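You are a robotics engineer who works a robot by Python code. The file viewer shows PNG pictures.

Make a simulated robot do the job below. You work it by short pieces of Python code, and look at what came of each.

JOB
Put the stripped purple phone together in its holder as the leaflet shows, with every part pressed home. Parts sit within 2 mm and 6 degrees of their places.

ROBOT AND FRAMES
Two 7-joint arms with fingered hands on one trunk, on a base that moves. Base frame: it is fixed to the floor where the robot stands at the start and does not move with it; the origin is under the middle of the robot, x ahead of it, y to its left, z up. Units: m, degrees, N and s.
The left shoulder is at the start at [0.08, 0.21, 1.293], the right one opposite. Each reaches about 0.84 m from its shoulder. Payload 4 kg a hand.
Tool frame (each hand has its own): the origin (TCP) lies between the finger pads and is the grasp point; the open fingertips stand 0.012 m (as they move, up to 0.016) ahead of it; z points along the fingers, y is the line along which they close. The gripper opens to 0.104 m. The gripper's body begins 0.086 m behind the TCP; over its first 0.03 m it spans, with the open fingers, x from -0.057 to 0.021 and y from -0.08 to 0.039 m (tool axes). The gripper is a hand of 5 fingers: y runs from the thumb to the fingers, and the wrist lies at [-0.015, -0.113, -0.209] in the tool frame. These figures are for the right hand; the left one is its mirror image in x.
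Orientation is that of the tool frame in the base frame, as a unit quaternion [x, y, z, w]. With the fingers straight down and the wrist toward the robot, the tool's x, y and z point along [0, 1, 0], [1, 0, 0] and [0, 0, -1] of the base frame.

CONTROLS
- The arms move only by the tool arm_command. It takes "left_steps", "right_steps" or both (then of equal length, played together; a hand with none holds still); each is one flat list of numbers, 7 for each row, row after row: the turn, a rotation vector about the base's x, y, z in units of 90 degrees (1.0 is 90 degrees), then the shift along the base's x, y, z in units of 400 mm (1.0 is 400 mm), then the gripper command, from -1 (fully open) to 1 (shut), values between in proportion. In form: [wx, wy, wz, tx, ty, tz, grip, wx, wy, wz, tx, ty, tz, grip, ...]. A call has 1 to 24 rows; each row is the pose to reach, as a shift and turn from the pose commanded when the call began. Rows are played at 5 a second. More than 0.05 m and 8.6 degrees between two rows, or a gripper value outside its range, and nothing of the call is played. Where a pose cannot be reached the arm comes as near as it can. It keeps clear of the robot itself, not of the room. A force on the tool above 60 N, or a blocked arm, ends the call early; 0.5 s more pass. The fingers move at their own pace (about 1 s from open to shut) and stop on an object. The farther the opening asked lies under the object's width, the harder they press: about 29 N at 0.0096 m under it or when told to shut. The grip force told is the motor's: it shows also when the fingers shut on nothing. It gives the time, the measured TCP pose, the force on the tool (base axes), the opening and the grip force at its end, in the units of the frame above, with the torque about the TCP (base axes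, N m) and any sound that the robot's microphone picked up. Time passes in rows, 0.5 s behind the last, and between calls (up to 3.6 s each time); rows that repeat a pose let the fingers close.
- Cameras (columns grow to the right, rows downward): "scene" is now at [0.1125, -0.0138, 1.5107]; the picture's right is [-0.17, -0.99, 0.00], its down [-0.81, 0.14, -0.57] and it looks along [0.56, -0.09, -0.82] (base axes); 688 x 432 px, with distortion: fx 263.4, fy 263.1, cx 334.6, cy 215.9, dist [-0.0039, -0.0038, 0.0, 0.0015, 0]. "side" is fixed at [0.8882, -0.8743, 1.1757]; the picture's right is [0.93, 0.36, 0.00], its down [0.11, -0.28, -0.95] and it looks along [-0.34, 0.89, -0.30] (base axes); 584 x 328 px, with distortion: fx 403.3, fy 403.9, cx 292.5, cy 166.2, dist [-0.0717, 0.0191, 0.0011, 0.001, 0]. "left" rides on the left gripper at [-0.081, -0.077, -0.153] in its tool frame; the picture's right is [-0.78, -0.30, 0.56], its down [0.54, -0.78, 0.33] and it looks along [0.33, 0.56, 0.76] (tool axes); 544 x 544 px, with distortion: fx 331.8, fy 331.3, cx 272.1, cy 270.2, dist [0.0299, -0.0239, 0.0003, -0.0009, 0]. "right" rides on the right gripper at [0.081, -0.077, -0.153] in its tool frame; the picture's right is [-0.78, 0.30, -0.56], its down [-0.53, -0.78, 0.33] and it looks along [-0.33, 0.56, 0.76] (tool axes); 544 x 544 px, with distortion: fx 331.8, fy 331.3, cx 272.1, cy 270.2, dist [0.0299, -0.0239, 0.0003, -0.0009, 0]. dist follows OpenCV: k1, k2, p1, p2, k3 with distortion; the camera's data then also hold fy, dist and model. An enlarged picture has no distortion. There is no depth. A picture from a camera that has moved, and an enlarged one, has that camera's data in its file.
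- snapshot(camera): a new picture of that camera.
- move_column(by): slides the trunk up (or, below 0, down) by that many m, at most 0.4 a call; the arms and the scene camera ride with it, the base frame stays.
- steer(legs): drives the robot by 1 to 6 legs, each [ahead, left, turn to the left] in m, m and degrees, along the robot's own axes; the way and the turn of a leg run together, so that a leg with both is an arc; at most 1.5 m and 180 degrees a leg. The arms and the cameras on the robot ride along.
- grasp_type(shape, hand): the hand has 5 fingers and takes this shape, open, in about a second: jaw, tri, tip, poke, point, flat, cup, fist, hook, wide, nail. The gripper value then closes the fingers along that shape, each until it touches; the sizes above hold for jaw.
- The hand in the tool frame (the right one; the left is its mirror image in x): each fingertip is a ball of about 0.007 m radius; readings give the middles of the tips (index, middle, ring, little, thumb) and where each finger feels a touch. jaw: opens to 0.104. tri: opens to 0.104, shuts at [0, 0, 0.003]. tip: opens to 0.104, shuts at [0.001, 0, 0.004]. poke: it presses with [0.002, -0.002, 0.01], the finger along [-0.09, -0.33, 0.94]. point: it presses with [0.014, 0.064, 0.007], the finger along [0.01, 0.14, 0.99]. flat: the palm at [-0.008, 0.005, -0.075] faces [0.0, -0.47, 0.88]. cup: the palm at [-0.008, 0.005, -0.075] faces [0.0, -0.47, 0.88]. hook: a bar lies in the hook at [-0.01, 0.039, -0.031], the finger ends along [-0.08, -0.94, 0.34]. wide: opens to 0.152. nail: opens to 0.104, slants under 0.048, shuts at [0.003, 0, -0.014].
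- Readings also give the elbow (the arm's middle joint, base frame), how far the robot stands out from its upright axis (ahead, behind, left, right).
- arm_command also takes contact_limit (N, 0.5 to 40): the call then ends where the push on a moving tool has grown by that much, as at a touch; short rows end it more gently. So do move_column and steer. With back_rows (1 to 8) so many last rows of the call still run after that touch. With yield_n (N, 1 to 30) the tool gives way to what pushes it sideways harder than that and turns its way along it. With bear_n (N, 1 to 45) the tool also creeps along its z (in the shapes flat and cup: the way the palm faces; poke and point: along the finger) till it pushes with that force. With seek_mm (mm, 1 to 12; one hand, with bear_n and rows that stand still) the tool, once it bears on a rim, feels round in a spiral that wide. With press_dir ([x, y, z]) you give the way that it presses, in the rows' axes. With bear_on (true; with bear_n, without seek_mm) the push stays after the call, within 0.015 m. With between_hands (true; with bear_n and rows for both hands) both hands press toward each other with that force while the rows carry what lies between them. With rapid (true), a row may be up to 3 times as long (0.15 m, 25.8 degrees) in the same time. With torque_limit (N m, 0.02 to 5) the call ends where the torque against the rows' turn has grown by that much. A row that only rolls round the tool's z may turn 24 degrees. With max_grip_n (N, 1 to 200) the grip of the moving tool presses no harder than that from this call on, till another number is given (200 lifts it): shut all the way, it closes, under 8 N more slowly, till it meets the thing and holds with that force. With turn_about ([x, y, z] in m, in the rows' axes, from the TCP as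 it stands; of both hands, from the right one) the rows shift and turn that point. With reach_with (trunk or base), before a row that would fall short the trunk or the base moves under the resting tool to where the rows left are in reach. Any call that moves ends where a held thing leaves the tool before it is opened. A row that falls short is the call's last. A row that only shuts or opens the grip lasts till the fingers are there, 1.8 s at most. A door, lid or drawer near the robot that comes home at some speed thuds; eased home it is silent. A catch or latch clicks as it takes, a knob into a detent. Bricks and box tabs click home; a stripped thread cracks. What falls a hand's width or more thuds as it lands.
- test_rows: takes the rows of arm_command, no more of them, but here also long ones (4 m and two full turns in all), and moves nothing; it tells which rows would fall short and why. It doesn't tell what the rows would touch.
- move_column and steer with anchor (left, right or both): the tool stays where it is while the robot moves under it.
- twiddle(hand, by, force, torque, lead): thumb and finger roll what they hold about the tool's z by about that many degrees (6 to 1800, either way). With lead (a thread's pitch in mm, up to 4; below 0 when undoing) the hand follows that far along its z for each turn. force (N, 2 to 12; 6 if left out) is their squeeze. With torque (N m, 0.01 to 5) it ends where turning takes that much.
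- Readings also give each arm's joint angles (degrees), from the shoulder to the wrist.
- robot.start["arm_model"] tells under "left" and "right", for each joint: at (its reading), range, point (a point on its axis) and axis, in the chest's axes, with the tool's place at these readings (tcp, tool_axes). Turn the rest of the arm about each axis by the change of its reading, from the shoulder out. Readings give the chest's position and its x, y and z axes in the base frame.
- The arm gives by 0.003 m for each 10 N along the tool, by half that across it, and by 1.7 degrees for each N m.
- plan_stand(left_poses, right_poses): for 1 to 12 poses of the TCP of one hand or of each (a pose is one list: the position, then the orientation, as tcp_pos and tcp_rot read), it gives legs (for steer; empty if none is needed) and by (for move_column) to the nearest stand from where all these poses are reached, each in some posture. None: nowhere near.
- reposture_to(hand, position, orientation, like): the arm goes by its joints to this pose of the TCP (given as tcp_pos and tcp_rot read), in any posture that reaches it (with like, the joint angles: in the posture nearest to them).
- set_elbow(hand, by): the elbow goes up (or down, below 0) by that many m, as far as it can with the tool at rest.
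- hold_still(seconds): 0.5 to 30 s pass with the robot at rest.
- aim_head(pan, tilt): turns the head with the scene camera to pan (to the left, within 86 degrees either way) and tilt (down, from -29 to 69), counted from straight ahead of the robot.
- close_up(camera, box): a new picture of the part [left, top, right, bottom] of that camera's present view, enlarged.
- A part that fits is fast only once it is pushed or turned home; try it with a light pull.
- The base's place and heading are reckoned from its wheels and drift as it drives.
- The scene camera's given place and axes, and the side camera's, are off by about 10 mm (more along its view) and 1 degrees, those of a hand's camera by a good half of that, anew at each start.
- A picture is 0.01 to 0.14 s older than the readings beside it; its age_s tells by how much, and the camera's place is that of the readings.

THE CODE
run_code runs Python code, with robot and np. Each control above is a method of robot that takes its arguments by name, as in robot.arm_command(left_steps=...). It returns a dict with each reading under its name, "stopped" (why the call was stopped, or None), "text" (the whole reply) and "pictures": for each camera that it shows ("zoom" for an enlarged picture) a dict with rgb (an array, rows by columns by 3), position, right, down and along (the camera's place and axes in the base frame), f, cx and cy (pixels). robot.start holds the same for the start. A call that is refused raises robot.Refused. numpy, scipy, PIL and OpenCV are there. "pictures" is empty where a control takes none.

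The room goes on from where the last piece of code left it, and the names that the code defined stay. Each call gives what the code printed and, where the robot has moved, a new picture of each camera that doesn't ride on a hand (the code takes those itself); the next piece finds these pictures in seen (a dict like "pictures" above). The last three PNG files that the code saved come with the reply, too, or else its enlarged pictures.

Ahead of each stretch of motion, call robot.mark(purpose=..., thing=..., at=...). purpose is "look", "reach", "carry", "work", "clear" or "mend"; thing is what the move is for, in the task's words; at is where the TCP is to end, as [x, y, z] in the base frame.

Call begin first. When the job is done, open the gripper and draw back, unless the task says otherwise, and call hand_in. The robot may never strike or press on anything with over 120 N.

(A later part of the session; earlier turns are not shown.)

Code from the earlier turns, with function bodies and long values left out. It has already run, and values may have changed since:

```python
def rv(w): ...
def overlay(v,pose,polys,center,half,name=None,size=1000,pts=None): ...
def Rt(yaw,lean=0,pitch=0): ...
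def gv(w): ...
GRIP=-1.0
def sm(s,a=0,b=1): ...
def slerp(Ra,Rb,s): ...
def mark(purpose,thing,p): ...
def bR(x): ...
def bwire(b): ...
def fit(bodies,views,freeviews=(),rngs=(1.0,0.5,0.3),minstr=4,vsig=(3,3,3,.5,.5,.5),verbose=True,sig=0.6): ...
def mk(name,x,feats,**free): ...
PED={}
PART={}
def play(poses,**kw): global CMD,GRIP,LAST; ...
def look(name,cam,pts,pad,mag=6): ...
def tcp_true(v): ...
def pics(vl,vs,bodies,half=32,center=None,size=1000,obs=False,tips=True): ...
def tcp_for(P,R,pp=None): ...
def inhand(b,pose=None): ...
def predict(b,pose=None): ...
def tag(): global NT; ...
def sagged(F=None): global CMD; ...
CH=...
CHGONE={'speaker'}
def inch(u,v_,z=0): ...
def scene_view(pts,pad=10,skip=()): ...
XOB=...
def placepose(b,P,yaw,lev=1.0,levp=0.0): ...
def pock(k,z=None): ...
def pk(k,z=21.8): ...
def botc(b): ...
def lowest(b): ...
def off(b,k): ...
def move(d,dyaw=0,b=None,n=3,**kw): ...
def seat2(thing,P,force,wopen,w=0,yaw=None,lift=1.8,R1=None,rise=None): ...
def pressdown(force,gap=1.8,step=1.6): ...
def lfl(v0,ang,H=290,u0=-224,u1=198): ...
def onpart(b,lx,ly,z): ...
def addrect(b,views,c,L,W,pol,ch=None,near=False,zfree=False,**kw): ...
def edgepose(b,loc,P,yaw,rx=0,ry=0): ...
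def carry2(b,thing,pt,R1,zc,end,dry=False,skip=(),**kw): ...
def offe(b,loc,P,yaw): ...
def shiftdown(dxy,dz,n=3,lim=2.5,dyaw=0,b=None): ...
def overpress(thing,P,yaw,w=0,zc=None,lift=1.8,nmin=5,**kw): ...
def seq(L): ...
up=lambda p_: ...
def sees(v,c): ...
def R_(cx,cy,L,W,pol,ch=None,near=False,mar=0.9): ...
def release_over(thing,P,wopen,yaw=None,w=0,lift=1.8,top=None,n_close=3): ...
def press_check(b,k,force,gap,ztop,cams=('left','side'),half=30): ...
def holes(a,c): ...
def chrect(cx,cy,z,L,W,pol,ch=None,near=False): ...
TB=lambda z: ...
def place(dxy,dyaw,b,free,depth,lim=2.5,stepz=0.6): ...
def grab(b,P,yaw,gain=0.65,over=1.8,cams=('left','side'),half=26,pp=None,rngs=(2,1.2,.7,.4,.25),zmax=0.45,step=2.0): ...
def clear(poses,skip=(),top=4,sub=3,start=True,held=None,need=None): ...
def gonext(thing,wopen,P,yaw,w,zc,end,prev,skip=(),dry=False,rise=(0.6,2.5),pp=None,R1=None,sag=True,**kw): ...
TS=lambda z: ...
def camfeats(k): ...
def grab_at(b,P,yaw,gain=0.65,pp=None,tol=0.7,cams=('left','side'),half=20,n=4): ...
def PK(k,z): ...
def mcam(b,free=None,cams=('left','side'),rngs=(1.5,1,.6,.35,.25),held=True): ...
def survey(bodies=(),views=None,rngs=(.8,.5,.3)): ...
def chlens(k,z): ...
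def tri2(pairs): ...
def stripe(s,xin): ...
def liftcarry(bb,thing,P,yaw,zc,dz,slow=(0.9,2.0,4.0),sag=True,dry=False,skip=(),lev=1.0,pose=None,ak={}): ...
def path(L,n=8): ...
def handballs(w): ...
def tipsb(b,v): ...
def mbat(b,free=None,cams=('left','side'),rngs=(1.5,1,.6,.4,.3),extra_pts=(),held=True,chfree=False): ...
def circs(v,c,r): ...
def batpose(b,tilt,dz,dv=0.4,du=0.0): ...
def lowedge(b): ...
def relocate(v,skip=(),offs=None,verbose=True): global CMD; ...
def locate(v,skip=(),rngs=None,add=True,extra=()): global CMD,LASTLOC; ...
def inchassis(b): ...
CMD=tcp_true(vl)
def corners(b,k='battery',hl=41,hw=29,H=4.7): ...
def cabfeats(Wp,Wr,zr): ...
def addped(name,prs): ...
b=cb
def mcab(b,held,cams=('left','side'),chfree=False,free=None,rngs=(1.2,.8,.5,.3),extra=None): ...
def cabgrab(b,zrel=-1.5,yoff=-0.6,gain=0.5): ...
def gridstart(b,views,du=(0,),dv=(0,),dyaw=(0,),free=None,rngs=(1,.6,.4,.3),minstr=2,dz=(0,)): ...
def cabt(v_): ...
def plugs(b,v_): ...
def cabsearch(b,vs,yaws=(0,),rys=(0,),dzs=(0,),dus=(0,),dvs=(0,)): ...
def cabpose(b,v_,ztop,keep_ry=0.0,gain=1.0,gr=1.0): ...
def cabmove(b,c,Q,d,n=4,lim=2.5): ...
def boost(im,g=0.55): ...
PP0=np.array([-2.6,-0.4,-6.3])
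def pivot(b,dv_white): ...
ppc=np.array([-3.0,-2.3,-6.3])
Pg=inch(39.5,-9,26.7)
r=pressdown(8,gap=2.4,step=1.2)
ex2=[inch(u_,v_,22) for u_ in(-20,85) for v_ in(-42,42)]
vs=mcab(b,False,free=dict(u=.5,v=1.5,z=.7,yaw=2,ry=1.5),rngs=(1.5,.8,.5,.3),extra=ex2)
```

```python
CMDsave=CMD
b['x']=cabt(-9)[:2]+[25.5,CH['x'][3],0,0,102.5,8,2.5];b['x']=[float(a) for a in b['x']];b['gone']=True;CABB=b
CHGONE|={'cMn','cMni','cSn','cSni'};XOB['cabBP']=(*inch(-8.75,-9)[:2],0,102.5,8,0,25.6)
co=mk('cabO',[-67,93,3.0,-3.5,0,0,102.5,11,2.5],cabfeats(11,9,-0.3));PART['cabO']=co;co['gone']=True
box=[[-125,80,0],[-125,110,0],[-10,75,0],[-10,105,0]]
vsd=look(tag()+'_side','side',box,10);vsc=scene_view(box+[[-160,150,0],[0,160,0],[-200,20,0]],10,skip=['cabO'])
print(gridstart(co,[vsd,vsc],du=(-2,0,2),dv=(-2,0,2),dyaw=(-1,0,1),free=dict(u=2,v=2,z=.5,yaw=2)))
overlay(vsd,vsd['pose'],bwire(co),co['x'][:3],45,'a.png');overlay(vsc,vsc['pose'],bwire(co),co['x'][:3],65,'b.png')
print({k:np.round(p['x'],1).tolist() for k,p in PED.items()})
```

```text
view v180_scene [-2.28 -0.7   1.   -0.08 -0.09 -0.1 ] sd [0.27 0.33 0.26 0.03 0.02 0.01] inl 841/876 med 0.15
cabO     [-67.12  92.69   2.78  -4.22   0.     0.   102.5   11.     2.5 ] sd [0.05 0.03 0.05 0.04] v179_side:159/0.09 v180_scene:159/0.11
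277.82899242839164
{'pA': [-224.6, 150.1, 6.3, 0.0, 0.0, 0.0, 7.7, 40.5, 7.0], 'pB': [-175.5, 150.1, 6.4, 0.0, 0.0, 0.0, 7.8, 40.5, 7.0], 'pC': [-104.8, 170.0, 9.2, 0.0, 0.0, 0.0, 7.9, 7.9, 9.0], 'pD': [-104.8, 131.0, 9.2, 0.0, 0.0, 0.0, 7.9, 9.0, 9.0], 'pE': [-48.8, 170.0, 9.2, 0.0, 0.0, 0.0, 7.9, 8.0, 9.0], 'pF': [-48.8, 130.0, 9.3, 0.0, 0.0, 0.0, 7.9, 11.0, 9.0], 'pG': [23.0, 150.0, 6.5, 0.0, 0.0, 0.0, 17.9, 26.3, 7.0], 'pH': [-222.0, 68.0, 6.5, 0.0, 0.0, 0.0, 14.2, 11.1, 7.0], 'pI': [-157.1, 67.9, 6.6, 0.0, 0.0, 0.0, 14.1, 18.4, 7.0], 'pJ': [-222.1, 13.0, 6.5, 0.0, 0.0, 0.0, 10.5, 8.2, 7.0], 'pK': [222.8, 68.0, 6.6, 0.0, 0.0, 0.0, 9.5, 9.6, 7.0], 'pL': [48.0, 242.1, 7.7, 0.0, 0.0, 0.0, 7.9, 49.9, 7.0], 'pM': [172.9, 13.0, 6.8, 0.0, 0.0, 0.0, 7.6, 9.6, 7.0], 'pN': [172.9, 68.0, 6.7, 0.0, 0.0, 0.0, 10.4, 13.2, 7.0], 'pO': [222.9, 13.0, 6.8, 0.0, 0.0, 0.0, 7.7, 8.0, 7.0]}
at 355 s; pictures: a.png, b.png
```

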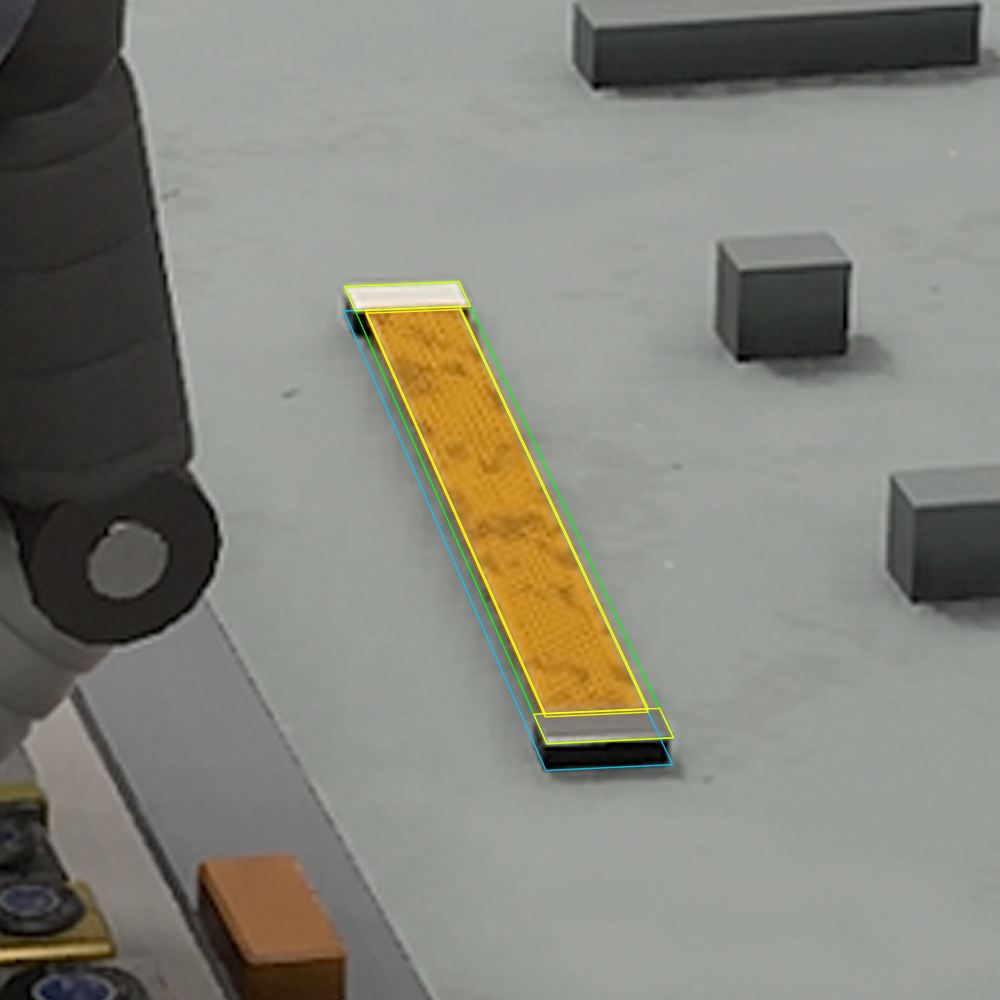

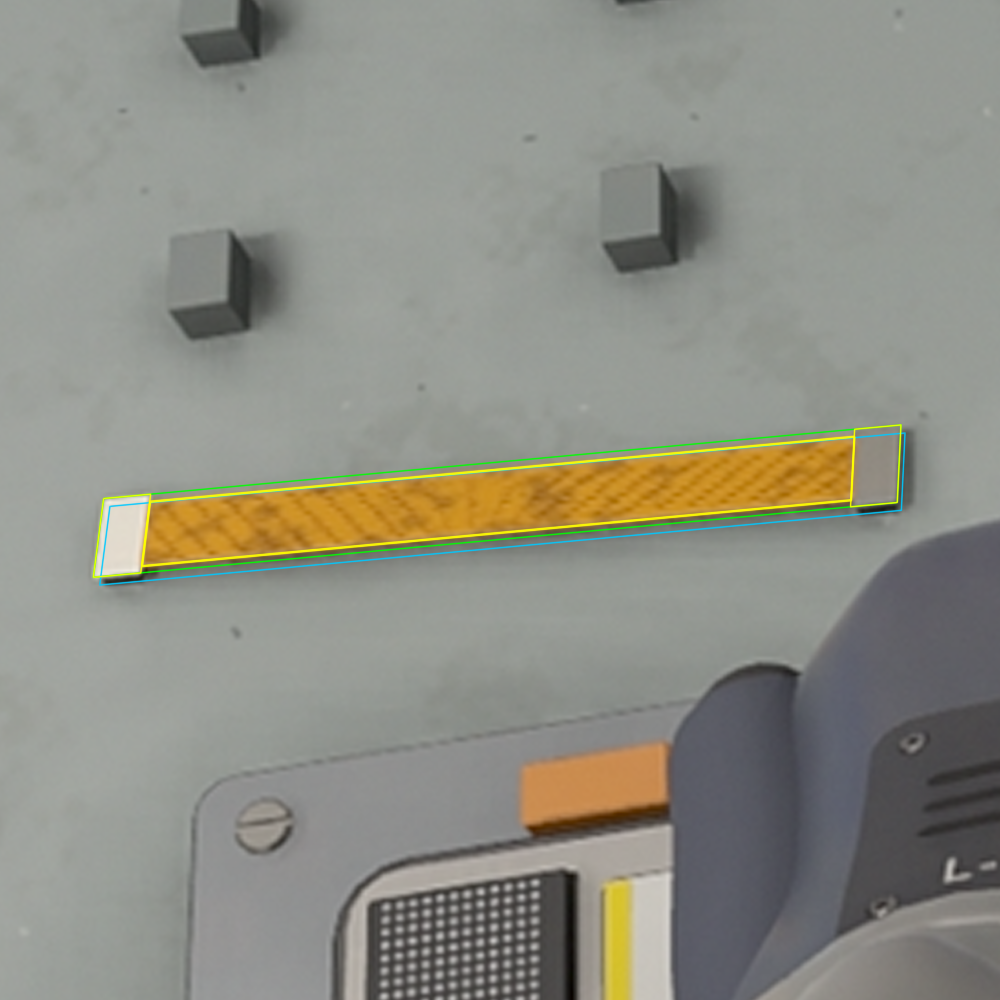

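```python
CMD=CMDsave;b=co
PW=np.array(b['x'][:3])+bR(np.array(b['x']))@[-48.25,0,0];print(PW)
ps_=gonext('orange flex cable',0,PW+[0,0,4.5],b['x'][3],12,zc=32,end=PW-[0,0,1.7],prev='brown flex cable',pp=PP0,dry=True,rise=(2.5,),dn=0.66,b=0.85)
R1=Rt(b['x'][3]);clear([(tcp_for(PW-[0,0,1.9],R1,PP0),R1,gv(12))],start=False,skip=['cabO'],top=5)
```

```text
[-115.2406   96.2399    2.7805]
  clear: pD 5.0(idx@8.0), cabO 6.7(idx@8.0), cabBP 10.3(thumb@0.0), batP 10.6(idx@0.0), plate 12.1(thumb@8.0)  n=9
every row is in reach
left fingertips at the last pose, as now bent (base frame): [[0.605, -0.015, 0.816], [0.593, -0.006, 0.859], [0.583, 0.007, 0.866], [0.576, 0.017, 0.871], [0.595, -0.018, 0.818]]
  clear: pD 0.1(idx@0.0), plate 12.1(thumb@0.0), pI 24.5(thumb@0.0), pC 25.5(idx2@0.0), pB 34.2(curl@0.0)  n=1
at 355 s; pictures: scene, side
```

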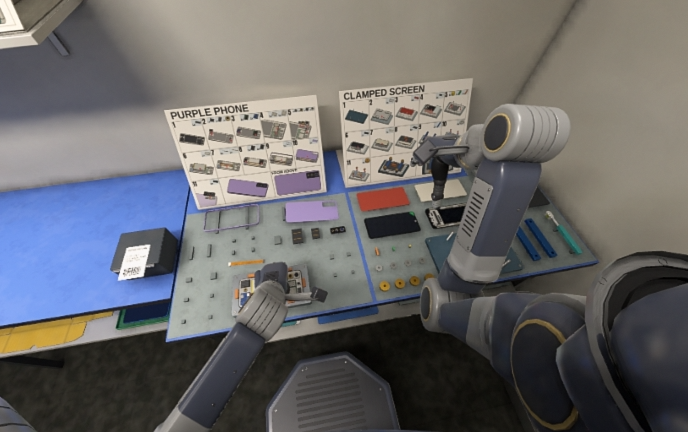

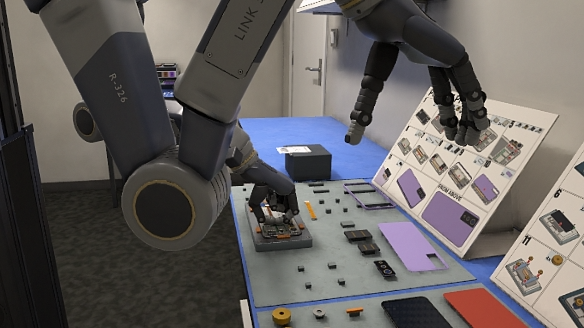

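```python
YW=-1.0;R1=Rt(YW);PG=PW+[-0.7,0,0]
clear([(tcp_for(PG-[0,0,1.8],R1,PP0),R1,gv(11.5))],start=False,skip=['cabO'],top=3)
gonext('orange flex cable',0,PG+[0,0,4.0],YW,11.5,zc=31,end=PG-[0,0,1.7],prev='brown flex cable',pp=PP0,rise=(2.5,),dn=0.66,b=0.85)
pts=[np.array(p_,float) for p_ in ([-110,175,9],[-44,175,9],[-44,125,9],[-99,53,18],[-40,40,20],[-165,60,6])]
vs=mcab(b,False,free=dict(u=1,v=1,z=.3,yaw=1));PW=np.array(b['x'][:3])+bR(np.array(b['x']))@[-48.25,0,0]
print('plug',np.round(PW,2),'nails',np.round(CMD[0]+CMD[1]@PP0,2))
pics(vs[0],vs[1],[b],half=36,center=PW+[0,8,0])
box=[inch(u_,v_,22) for u_ in(-85,85) for v_ in(-42,42)];vsd=look(tag()+'_side','side',box,6)
overlay(vsd,vsd['pose'],bwire(CABB),[-8,-9,25],45,'c.png');None
```

```text
clear: pD 2.0(idx@0.0), plate 11.1(thumb@0.0), pI 25.7(thumb@0.0)  n=1
  clear: pD 5.8(idx@8.0), cabO 6.1(idx@8.0), cabBP 9.5(thumb@0.0), batP 9.8(idx@0.0), plate 11.1(thumb@8.0)  n=9
t=358.7 stop: None | tcp [-119.12   98.57    0.05] ang [-0.74 -0.14  0.1 ] F [-0.3 -0.3 -0.2] w 12.0 gf 0.0 idx [ -2.9  12.9 -14. ] th [ -1.5 -13.5 -15.3]
   > left joints allow a turn about the tool's z of: [170.0, -180.0]
    err [-0.58  1.88 -0.44] [ 0.09 -0.14  0.26]
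   true tcp [-119.43   98.38   -0.14] [-0.68  0.11  0.09]  read-true [0.32 0.18 0.18] [-0.06 -0.25  0.01] score 133/254
cabO     [-67.21  92.81   2.76  -4.22   0.     0.   102.5   11.     2.5 ] sd [0.01 0.02 0.03 0.01] v181_left:102/0.38 v181_side:157/0.26
   nails in part [-49.79   0.36   3.4 ]
plug [-115.33   96.37    2.76] nails [-116.83   97.94    6.16]
at 359 s; pictures: scene, side, a.png, b.png, c.png
```

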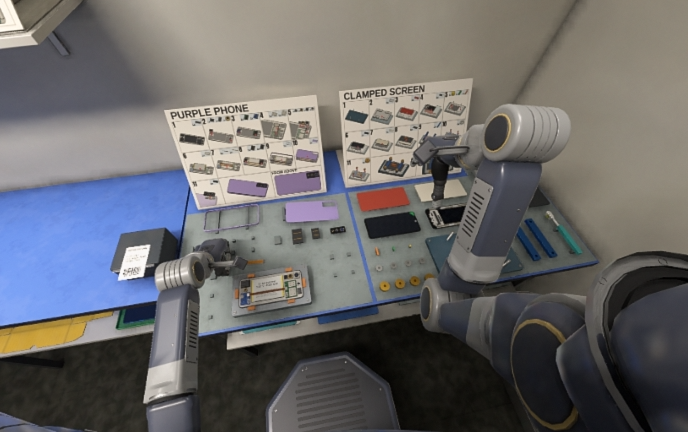

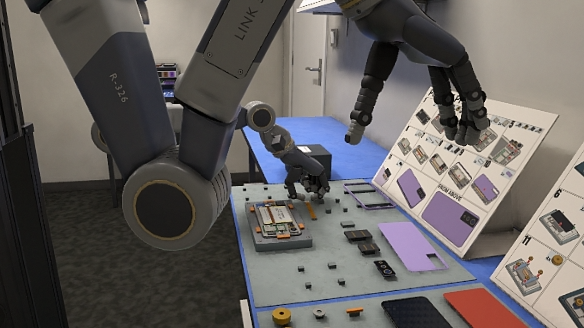

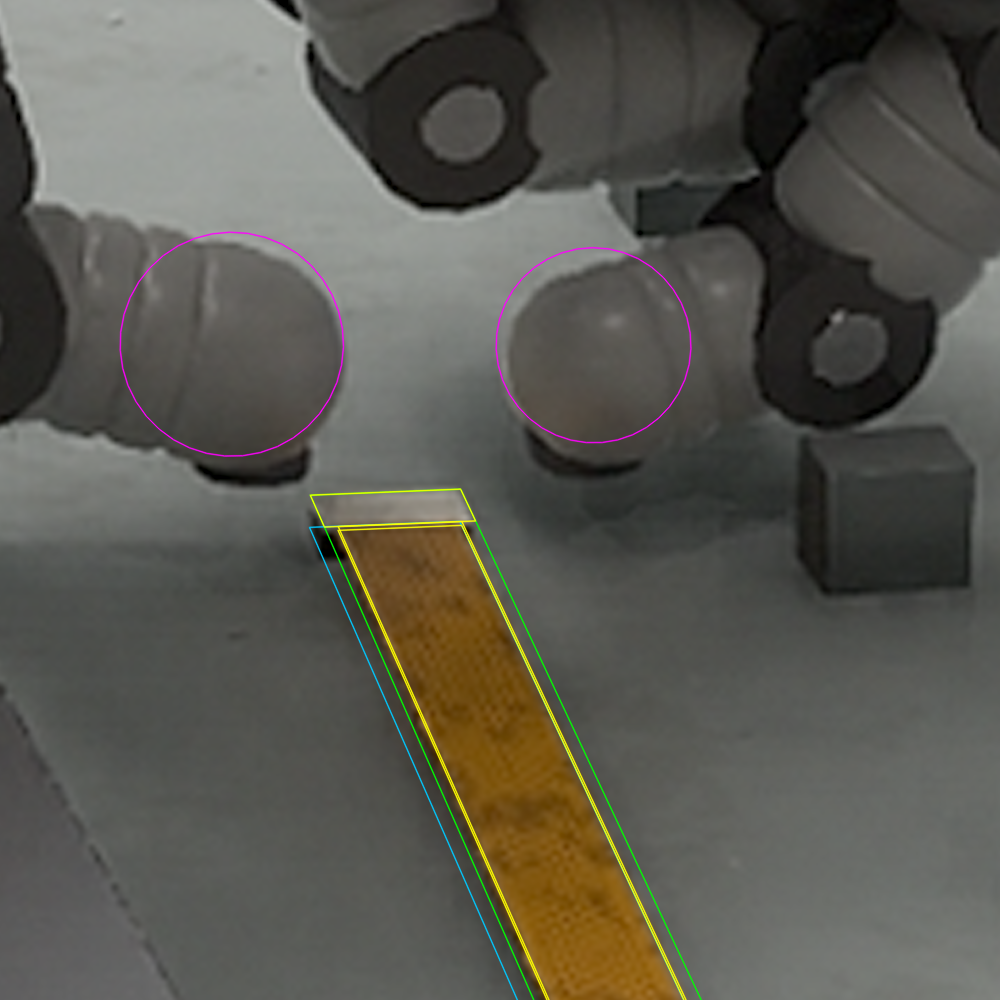

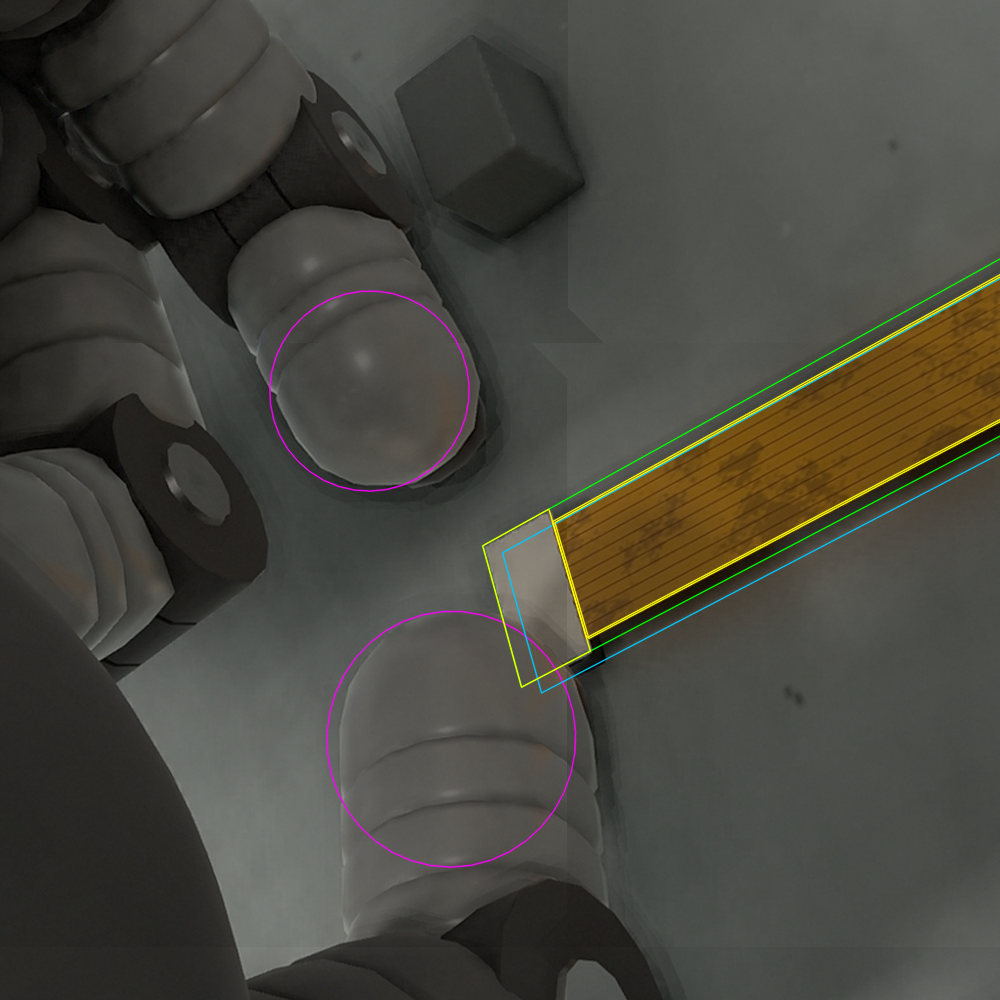

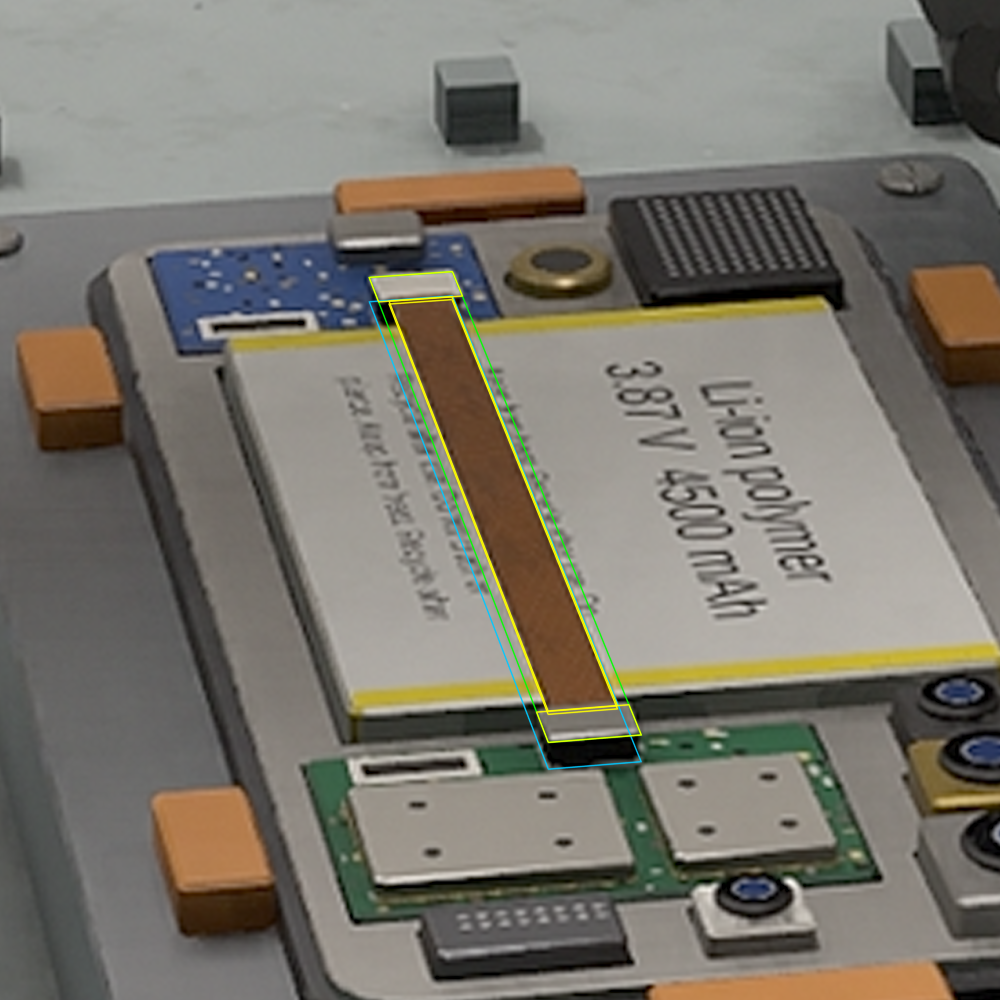

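```python
p0,Ra=CMD;tgt=PW+[0.0,-0.3,-1.7];R1=Rt(-1.2);d=tcp_for(tgt,R1,PP0)-p0;d[:2]*=0.6;print(np.round(d,2))
play([(p0+np.r_[d[:2]*min(1,i/2),d[2]*sm(i/4)],slerp(Ra,R1,min(1,i/2)),GRIP) for i in range(1,5)],contact_limit=2.0)
vs=mcab(b,False,free=dict(u=1,v=1,z=.3,yaw=1));PW=np.array(b['x'][:3])+bR(np.array(b['x']))@[-48.25,0,0]
print('plug',np.round(PW,2),'nails',np.round(CMD[0]+CMD[1]@PP0,2))
pics(vs[0],vs[1],[b],half=36,center=PW+[0,8,0])
```

```text
[ 0.91 -1.12 -5.1 ]
t=359.8 stop: None | tcp [-118.2    96.88   -4.26] ang [-1.82 -0.14  0.1 ] F [-0.2  0.8 -0.1] w 12.1 gf 0.0 idx [ -2.9  12.9 -14. ] th [ -1.5 -13.5 -15.3]
   > left joints allow a turn about the tool's z of: [170.0, -180.0]
    err [ 0.32 -0.39  0.99] [ 0.09 -0.14 -0.62]
   true tcp [-118.42   96.58   -4.23] [-1.62  0.12  0.05]  read-true [ 0.22  0.3  -0.02] [-0.2  -0.26  0.05] score 118/257
cabO     [-67.24  92.77   2.87  -4.26   0.     0.   102.5   11.     2.5 ] sd [0.01 0.02 0.03 0.01] v183_left:113/0.39 v183_side:158/0.12
   nails in part [-48.64  -1.39  -0.81]
plug [-115.36   96.35    2.87] nails [-115.82   96.1     2.06]
at 360 s; pictures: scene, side, a.png, b.png
```

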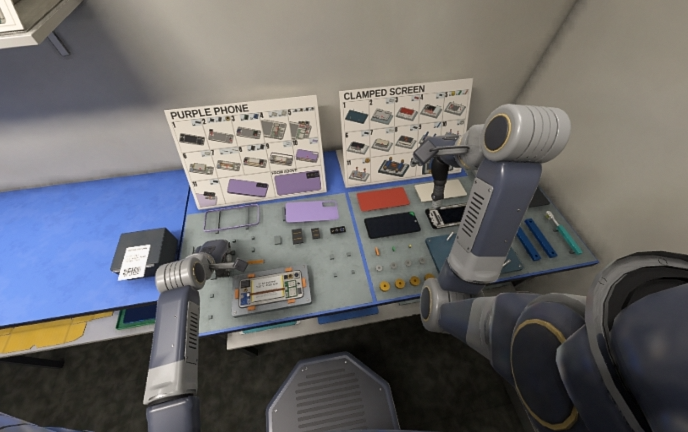

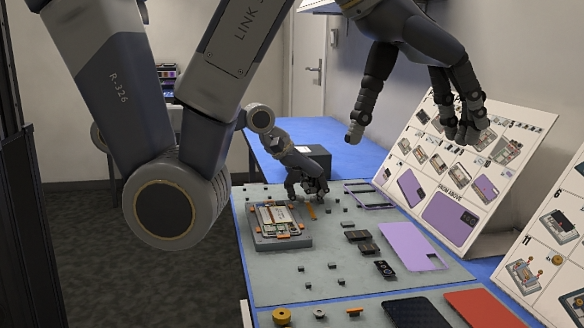

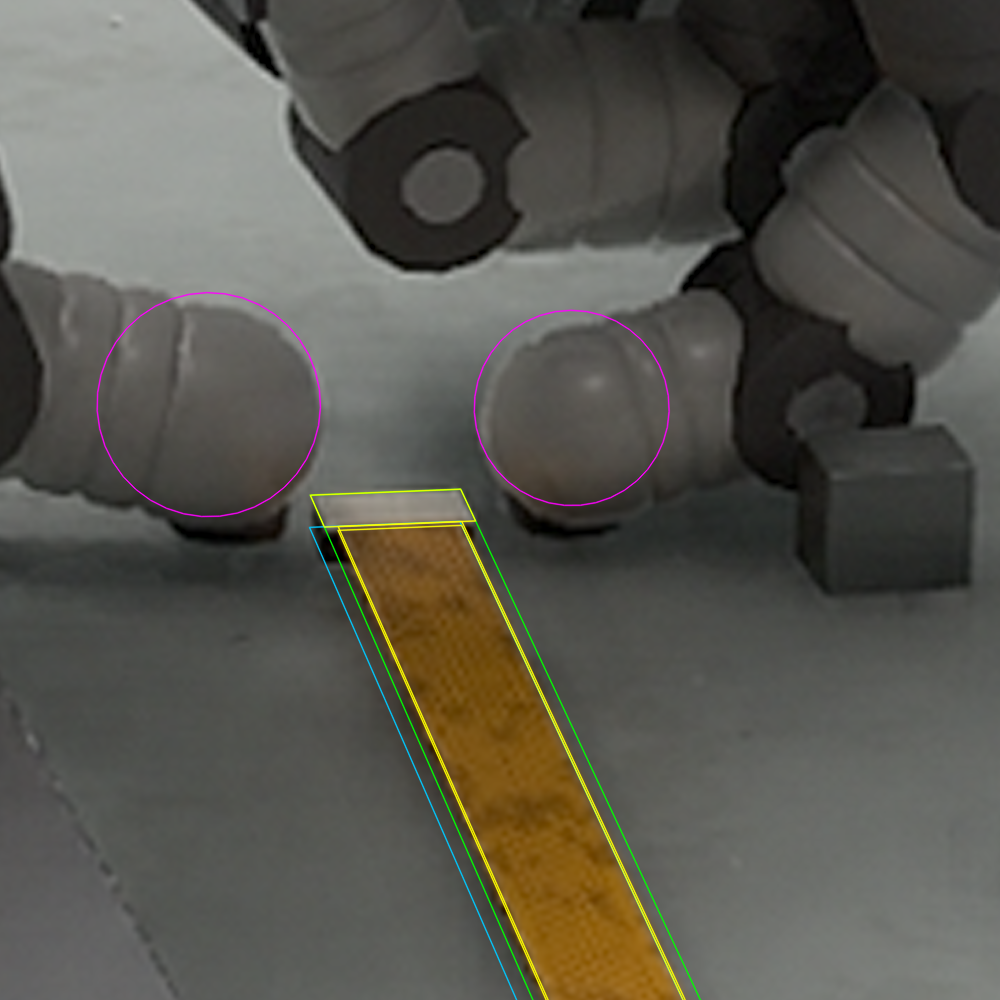

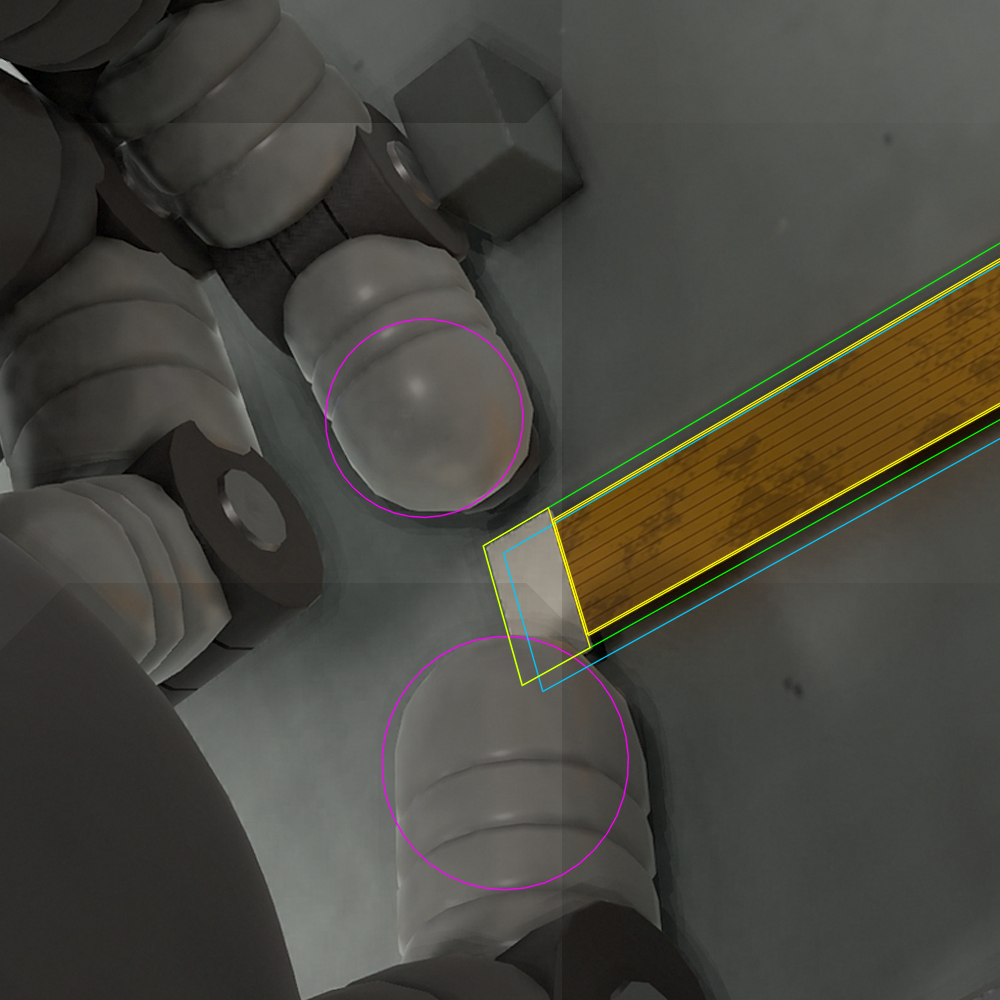

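```python
p0,Ra=CMD;p1=p0+[0.2,0,-1.05]
play([(p1,Ra,GRIP),(p1,Ra,GRIP),(p1,Ra,1.0),(p1,Ra,1.0)],max_grip_n=5)
x0=list(b['x'])
def rotw(b,dy):
    x=np.array(b['x']);g=x[:3]+bR(x)@[-48.25,0,0];c=g+rv([0,0,dy])@(x[:3]-g);b['x'][:3]=[float(a) for a in c];b['x'][3]+=float(dy)
vs=mcab(b,False,free=dict(u=1,v=1,z=.3,yaw=1))
def cabsearch2(b,vs,yaws,rys=(0,),dvs=(0,),dzs=(0,)):
    best=None;x0=list(b['x'])
    for dy_ in yaws:
      for ry in rys:
       for dv in dvs:
        for dz in dzs:
            x=np.array(x0);g=x[:3]+bR(x)@[-48.25,0,0]+[0,dv,dz];x[3]+=dy_;x[5]+=ry;x[:3]=g+bR(x)@[48.25,0,0];b['x']=[float(a) for a in x];b['free']=dict(u=1.5,v=1.5,z=1,yaw=2,ry=2,rx=3)
            try: s=fit([b],vs,rngs=(1.2,.7,.4,.3),minstr=2,verbose=False)
            except Exception: continue
            sc=np.sum(np.exp(-(s.fun[:-6]/0.7)**2))
            if best is None or sc>best[0]: best=(sc,list(b['x']))
    b['x']=best[1];fit([b],vs,rngs=(.4,.3),minstr=2);print('   score %.0f'%best[0])
b['x']=x0;cabsearch2(b,vs,yaws=(-1.5,0,1.5,3,4.5),dvs=(-1,0.5))
PW=np.array(b['x'][:3])+bR(np.array(b['x']))@[-48.25,0,0]
print('plug',np.round(PW,2),'nails',np.round(CMD[0]+CMD[1]@PP0,2));inhand(b)
pics(vs[0],vs[1],[b],half=36,center=PW+[10,3,0])
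```

```text
t=361.5 stop: None | tcp [-119.11   97.49   -5.76] ang [-1.82 -0.09 -0.06] F [-1.3  0.3 -0.1] w 6.0 gf 5.6 idx [ -4.7   9.1 -14.1] th [ -1.5 -11.5 -15.4]
   > left_mean force: [-0.09, 0.26, 0.37]
   > left_touch: [[-0.0019, 0.0042, -0.0071], -, -, -, [-0.0015, -0.0069, -0.0076]]
   > left joints allow a turn about the tool's z of: [170.0, -180.0]
    err [-0.89  0.91 -0.47] [-0.12 -0.21 -0.2 ]
   true tcp [-118.63   96.21   -5.24] [-1.62  0.13  0.02]  read-true [-0.49  1.28 -0.52] [-0.2  -0.22 -0.08] score 120/259
cabO     [-66.8   92.16   2.85  -3.26   0.     0.   102.5   11.     2.5 ] sd [0.02 0.02 0.04 0.03] v184_left:28/1.39 v184_side:57/0.49
   nails in part [-49.32  -0.34  -1.79]
cabO     [-66.96  90.59   2.95  -5.46  -1.01   0.15 102.5   11.     2.5 ] sd [0.01 0.02 0.03 0.03 0.05 0.15] v184_left:109/0.19 v184_side:143/0.24
   score 185
plug [-115.     95.18    3.08] nails [-116.03   95.73    1.05]
   in hand [-51.78  -4.16  -8.31]
at 361 s; pictures: scene, side, a.png, b.png
```

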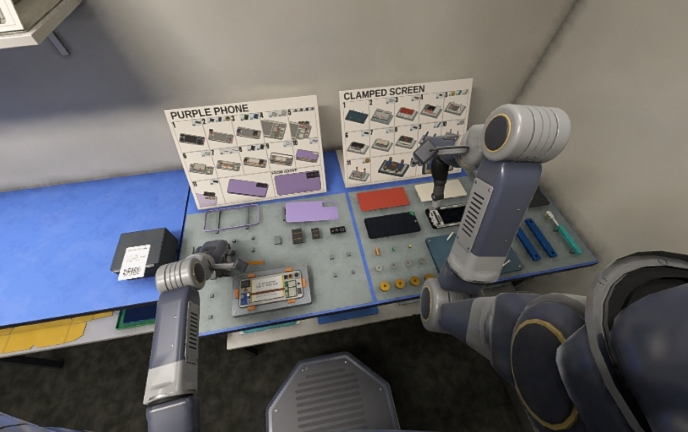

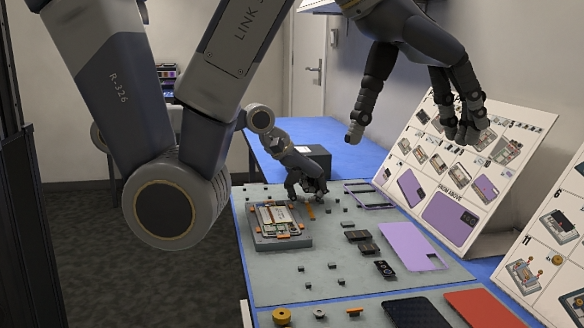

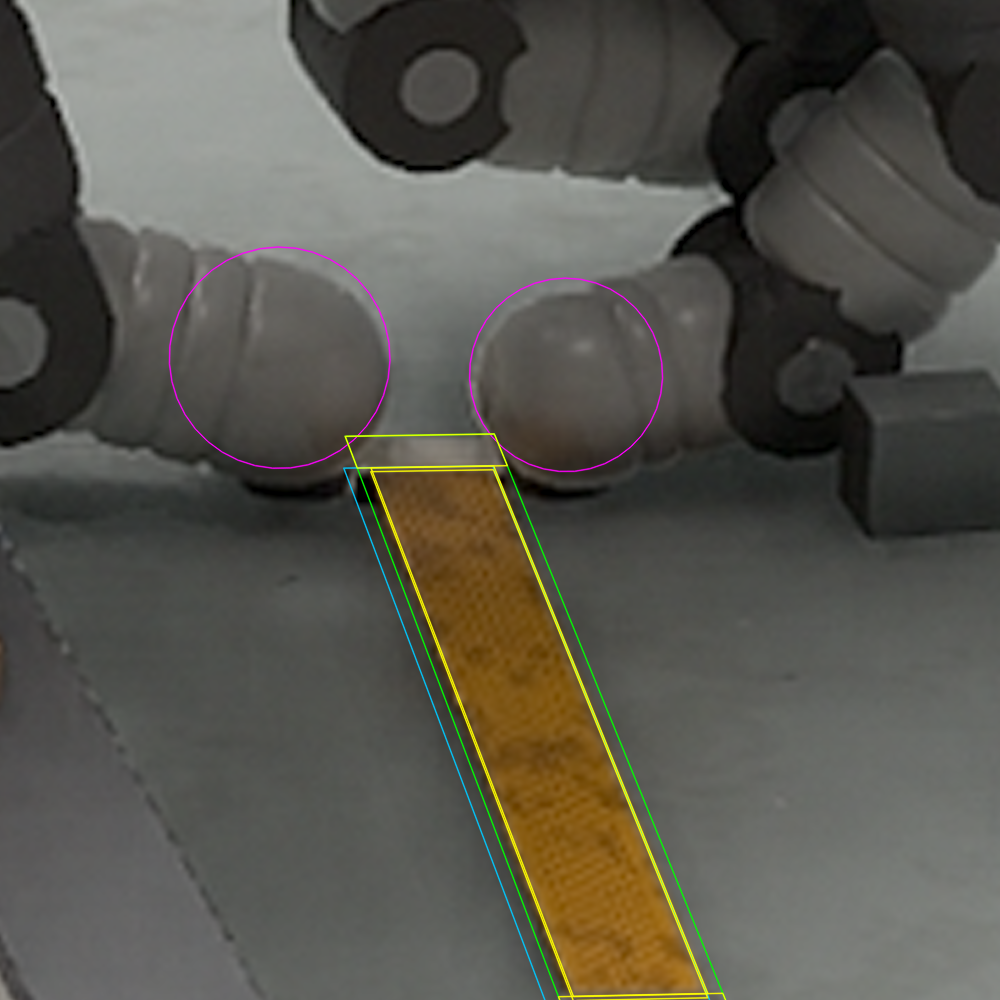

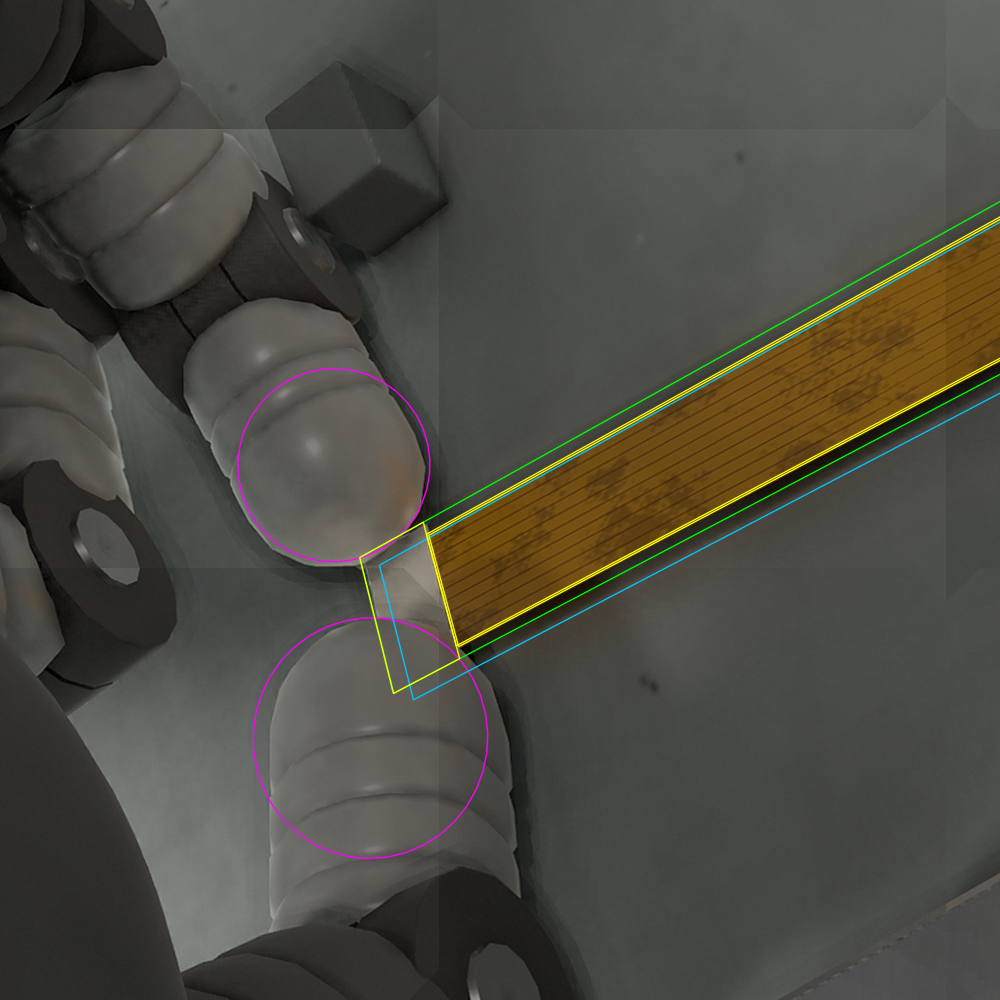

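```python
b['wgrip']=6;XOB.pop('cabO',None)
xs=np.linspace(-51.25,51.25,22);b['pts']=np.array([[x_,y_,(-2.7 if abs(x_)>45 else -0.6)] for x_ in xs for y_ in(-5.5,5.5)])
p0,Ra=CMD
mark('carry','orange flex cable',tcp_for(inch(-57,-24,24.7),Rt(3.8),PP0))
play([(p0+[0,0,z_],Ra,GRIP) for z_ in (1.0,2.5,5,9,14)])
predict(b);x0=list(b['x'])
vs=mcab(b,True)
b['x']=x0;predict(b) if False else None
b['x']=x0;cabsearch2(b,vs,yaws=(-2,0,2),rys=(0,2,4,6,8))
PW=np.array(b['x'][:3])+bR(np.array(b['x']))@[-48.25,0,0]
print('plug',np.round(PW,2),'nails',np.round(CMD[0]+CMD[1]@PP0,2));inhand(b)
pics(vs[0],vs[1],[b],half=50,center=PW+[35,0,0])
```

```text
t=362.8 stop: None | tcp [-118.41   94.95    8.44] ang [-1.82 -0.09 -0.06] F [ 1.1 -0.9  0.4] w 5.9 gf 5.7 idx [ -4.7   9.1 -14.1] th [ -1.5 -11.5 -15.4]
   > left_touch: [[-0.0016, 0.0042, -0.0065], -, -, -, [-0.0017, -0.0071, -0.008]]
   > left joints allow a turn about the tool's z of: [170.0, -190.0]
    err [ 0.22 -1.25 -0.32] [-0.08 -0.22 -0.2 ]
   true tcp [-118.02   95.08    8.79] [-1.64  0.14 -0.01]  read-true [-0.39 -0.12 -0.34] [-0.19 -0.23 -0.04] score 153/264
cabO     [-66.22  89.08  16.44  -5.14  -3.16   0.79 102.5   11.     2.5 ] sd [0.02 0.03 0.04 0.04 0.06 0.42] v185_left:29/1.55 v185_side:67/0.49
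   in hand [-51.93  -4.51  -7.78]
   nails in part [-49.41   0.06  -2.04]
cabO     [-66.3   88.2   16.53  -6.85  -0.96   0.71 102.5   11.     2.5 ] sd [0.01 0.02 0.03 0.03 0.05 0.16] v185_left:110/0.16 v185_side:135/0.27
   score 176
plug [-114.2    93.96   17.13] nails [-115.42   94.6    15.08]
   in hand [-51.87  -5.4   -7.87]
at 363 s; pictures: scene, side, a.png, b.png
```

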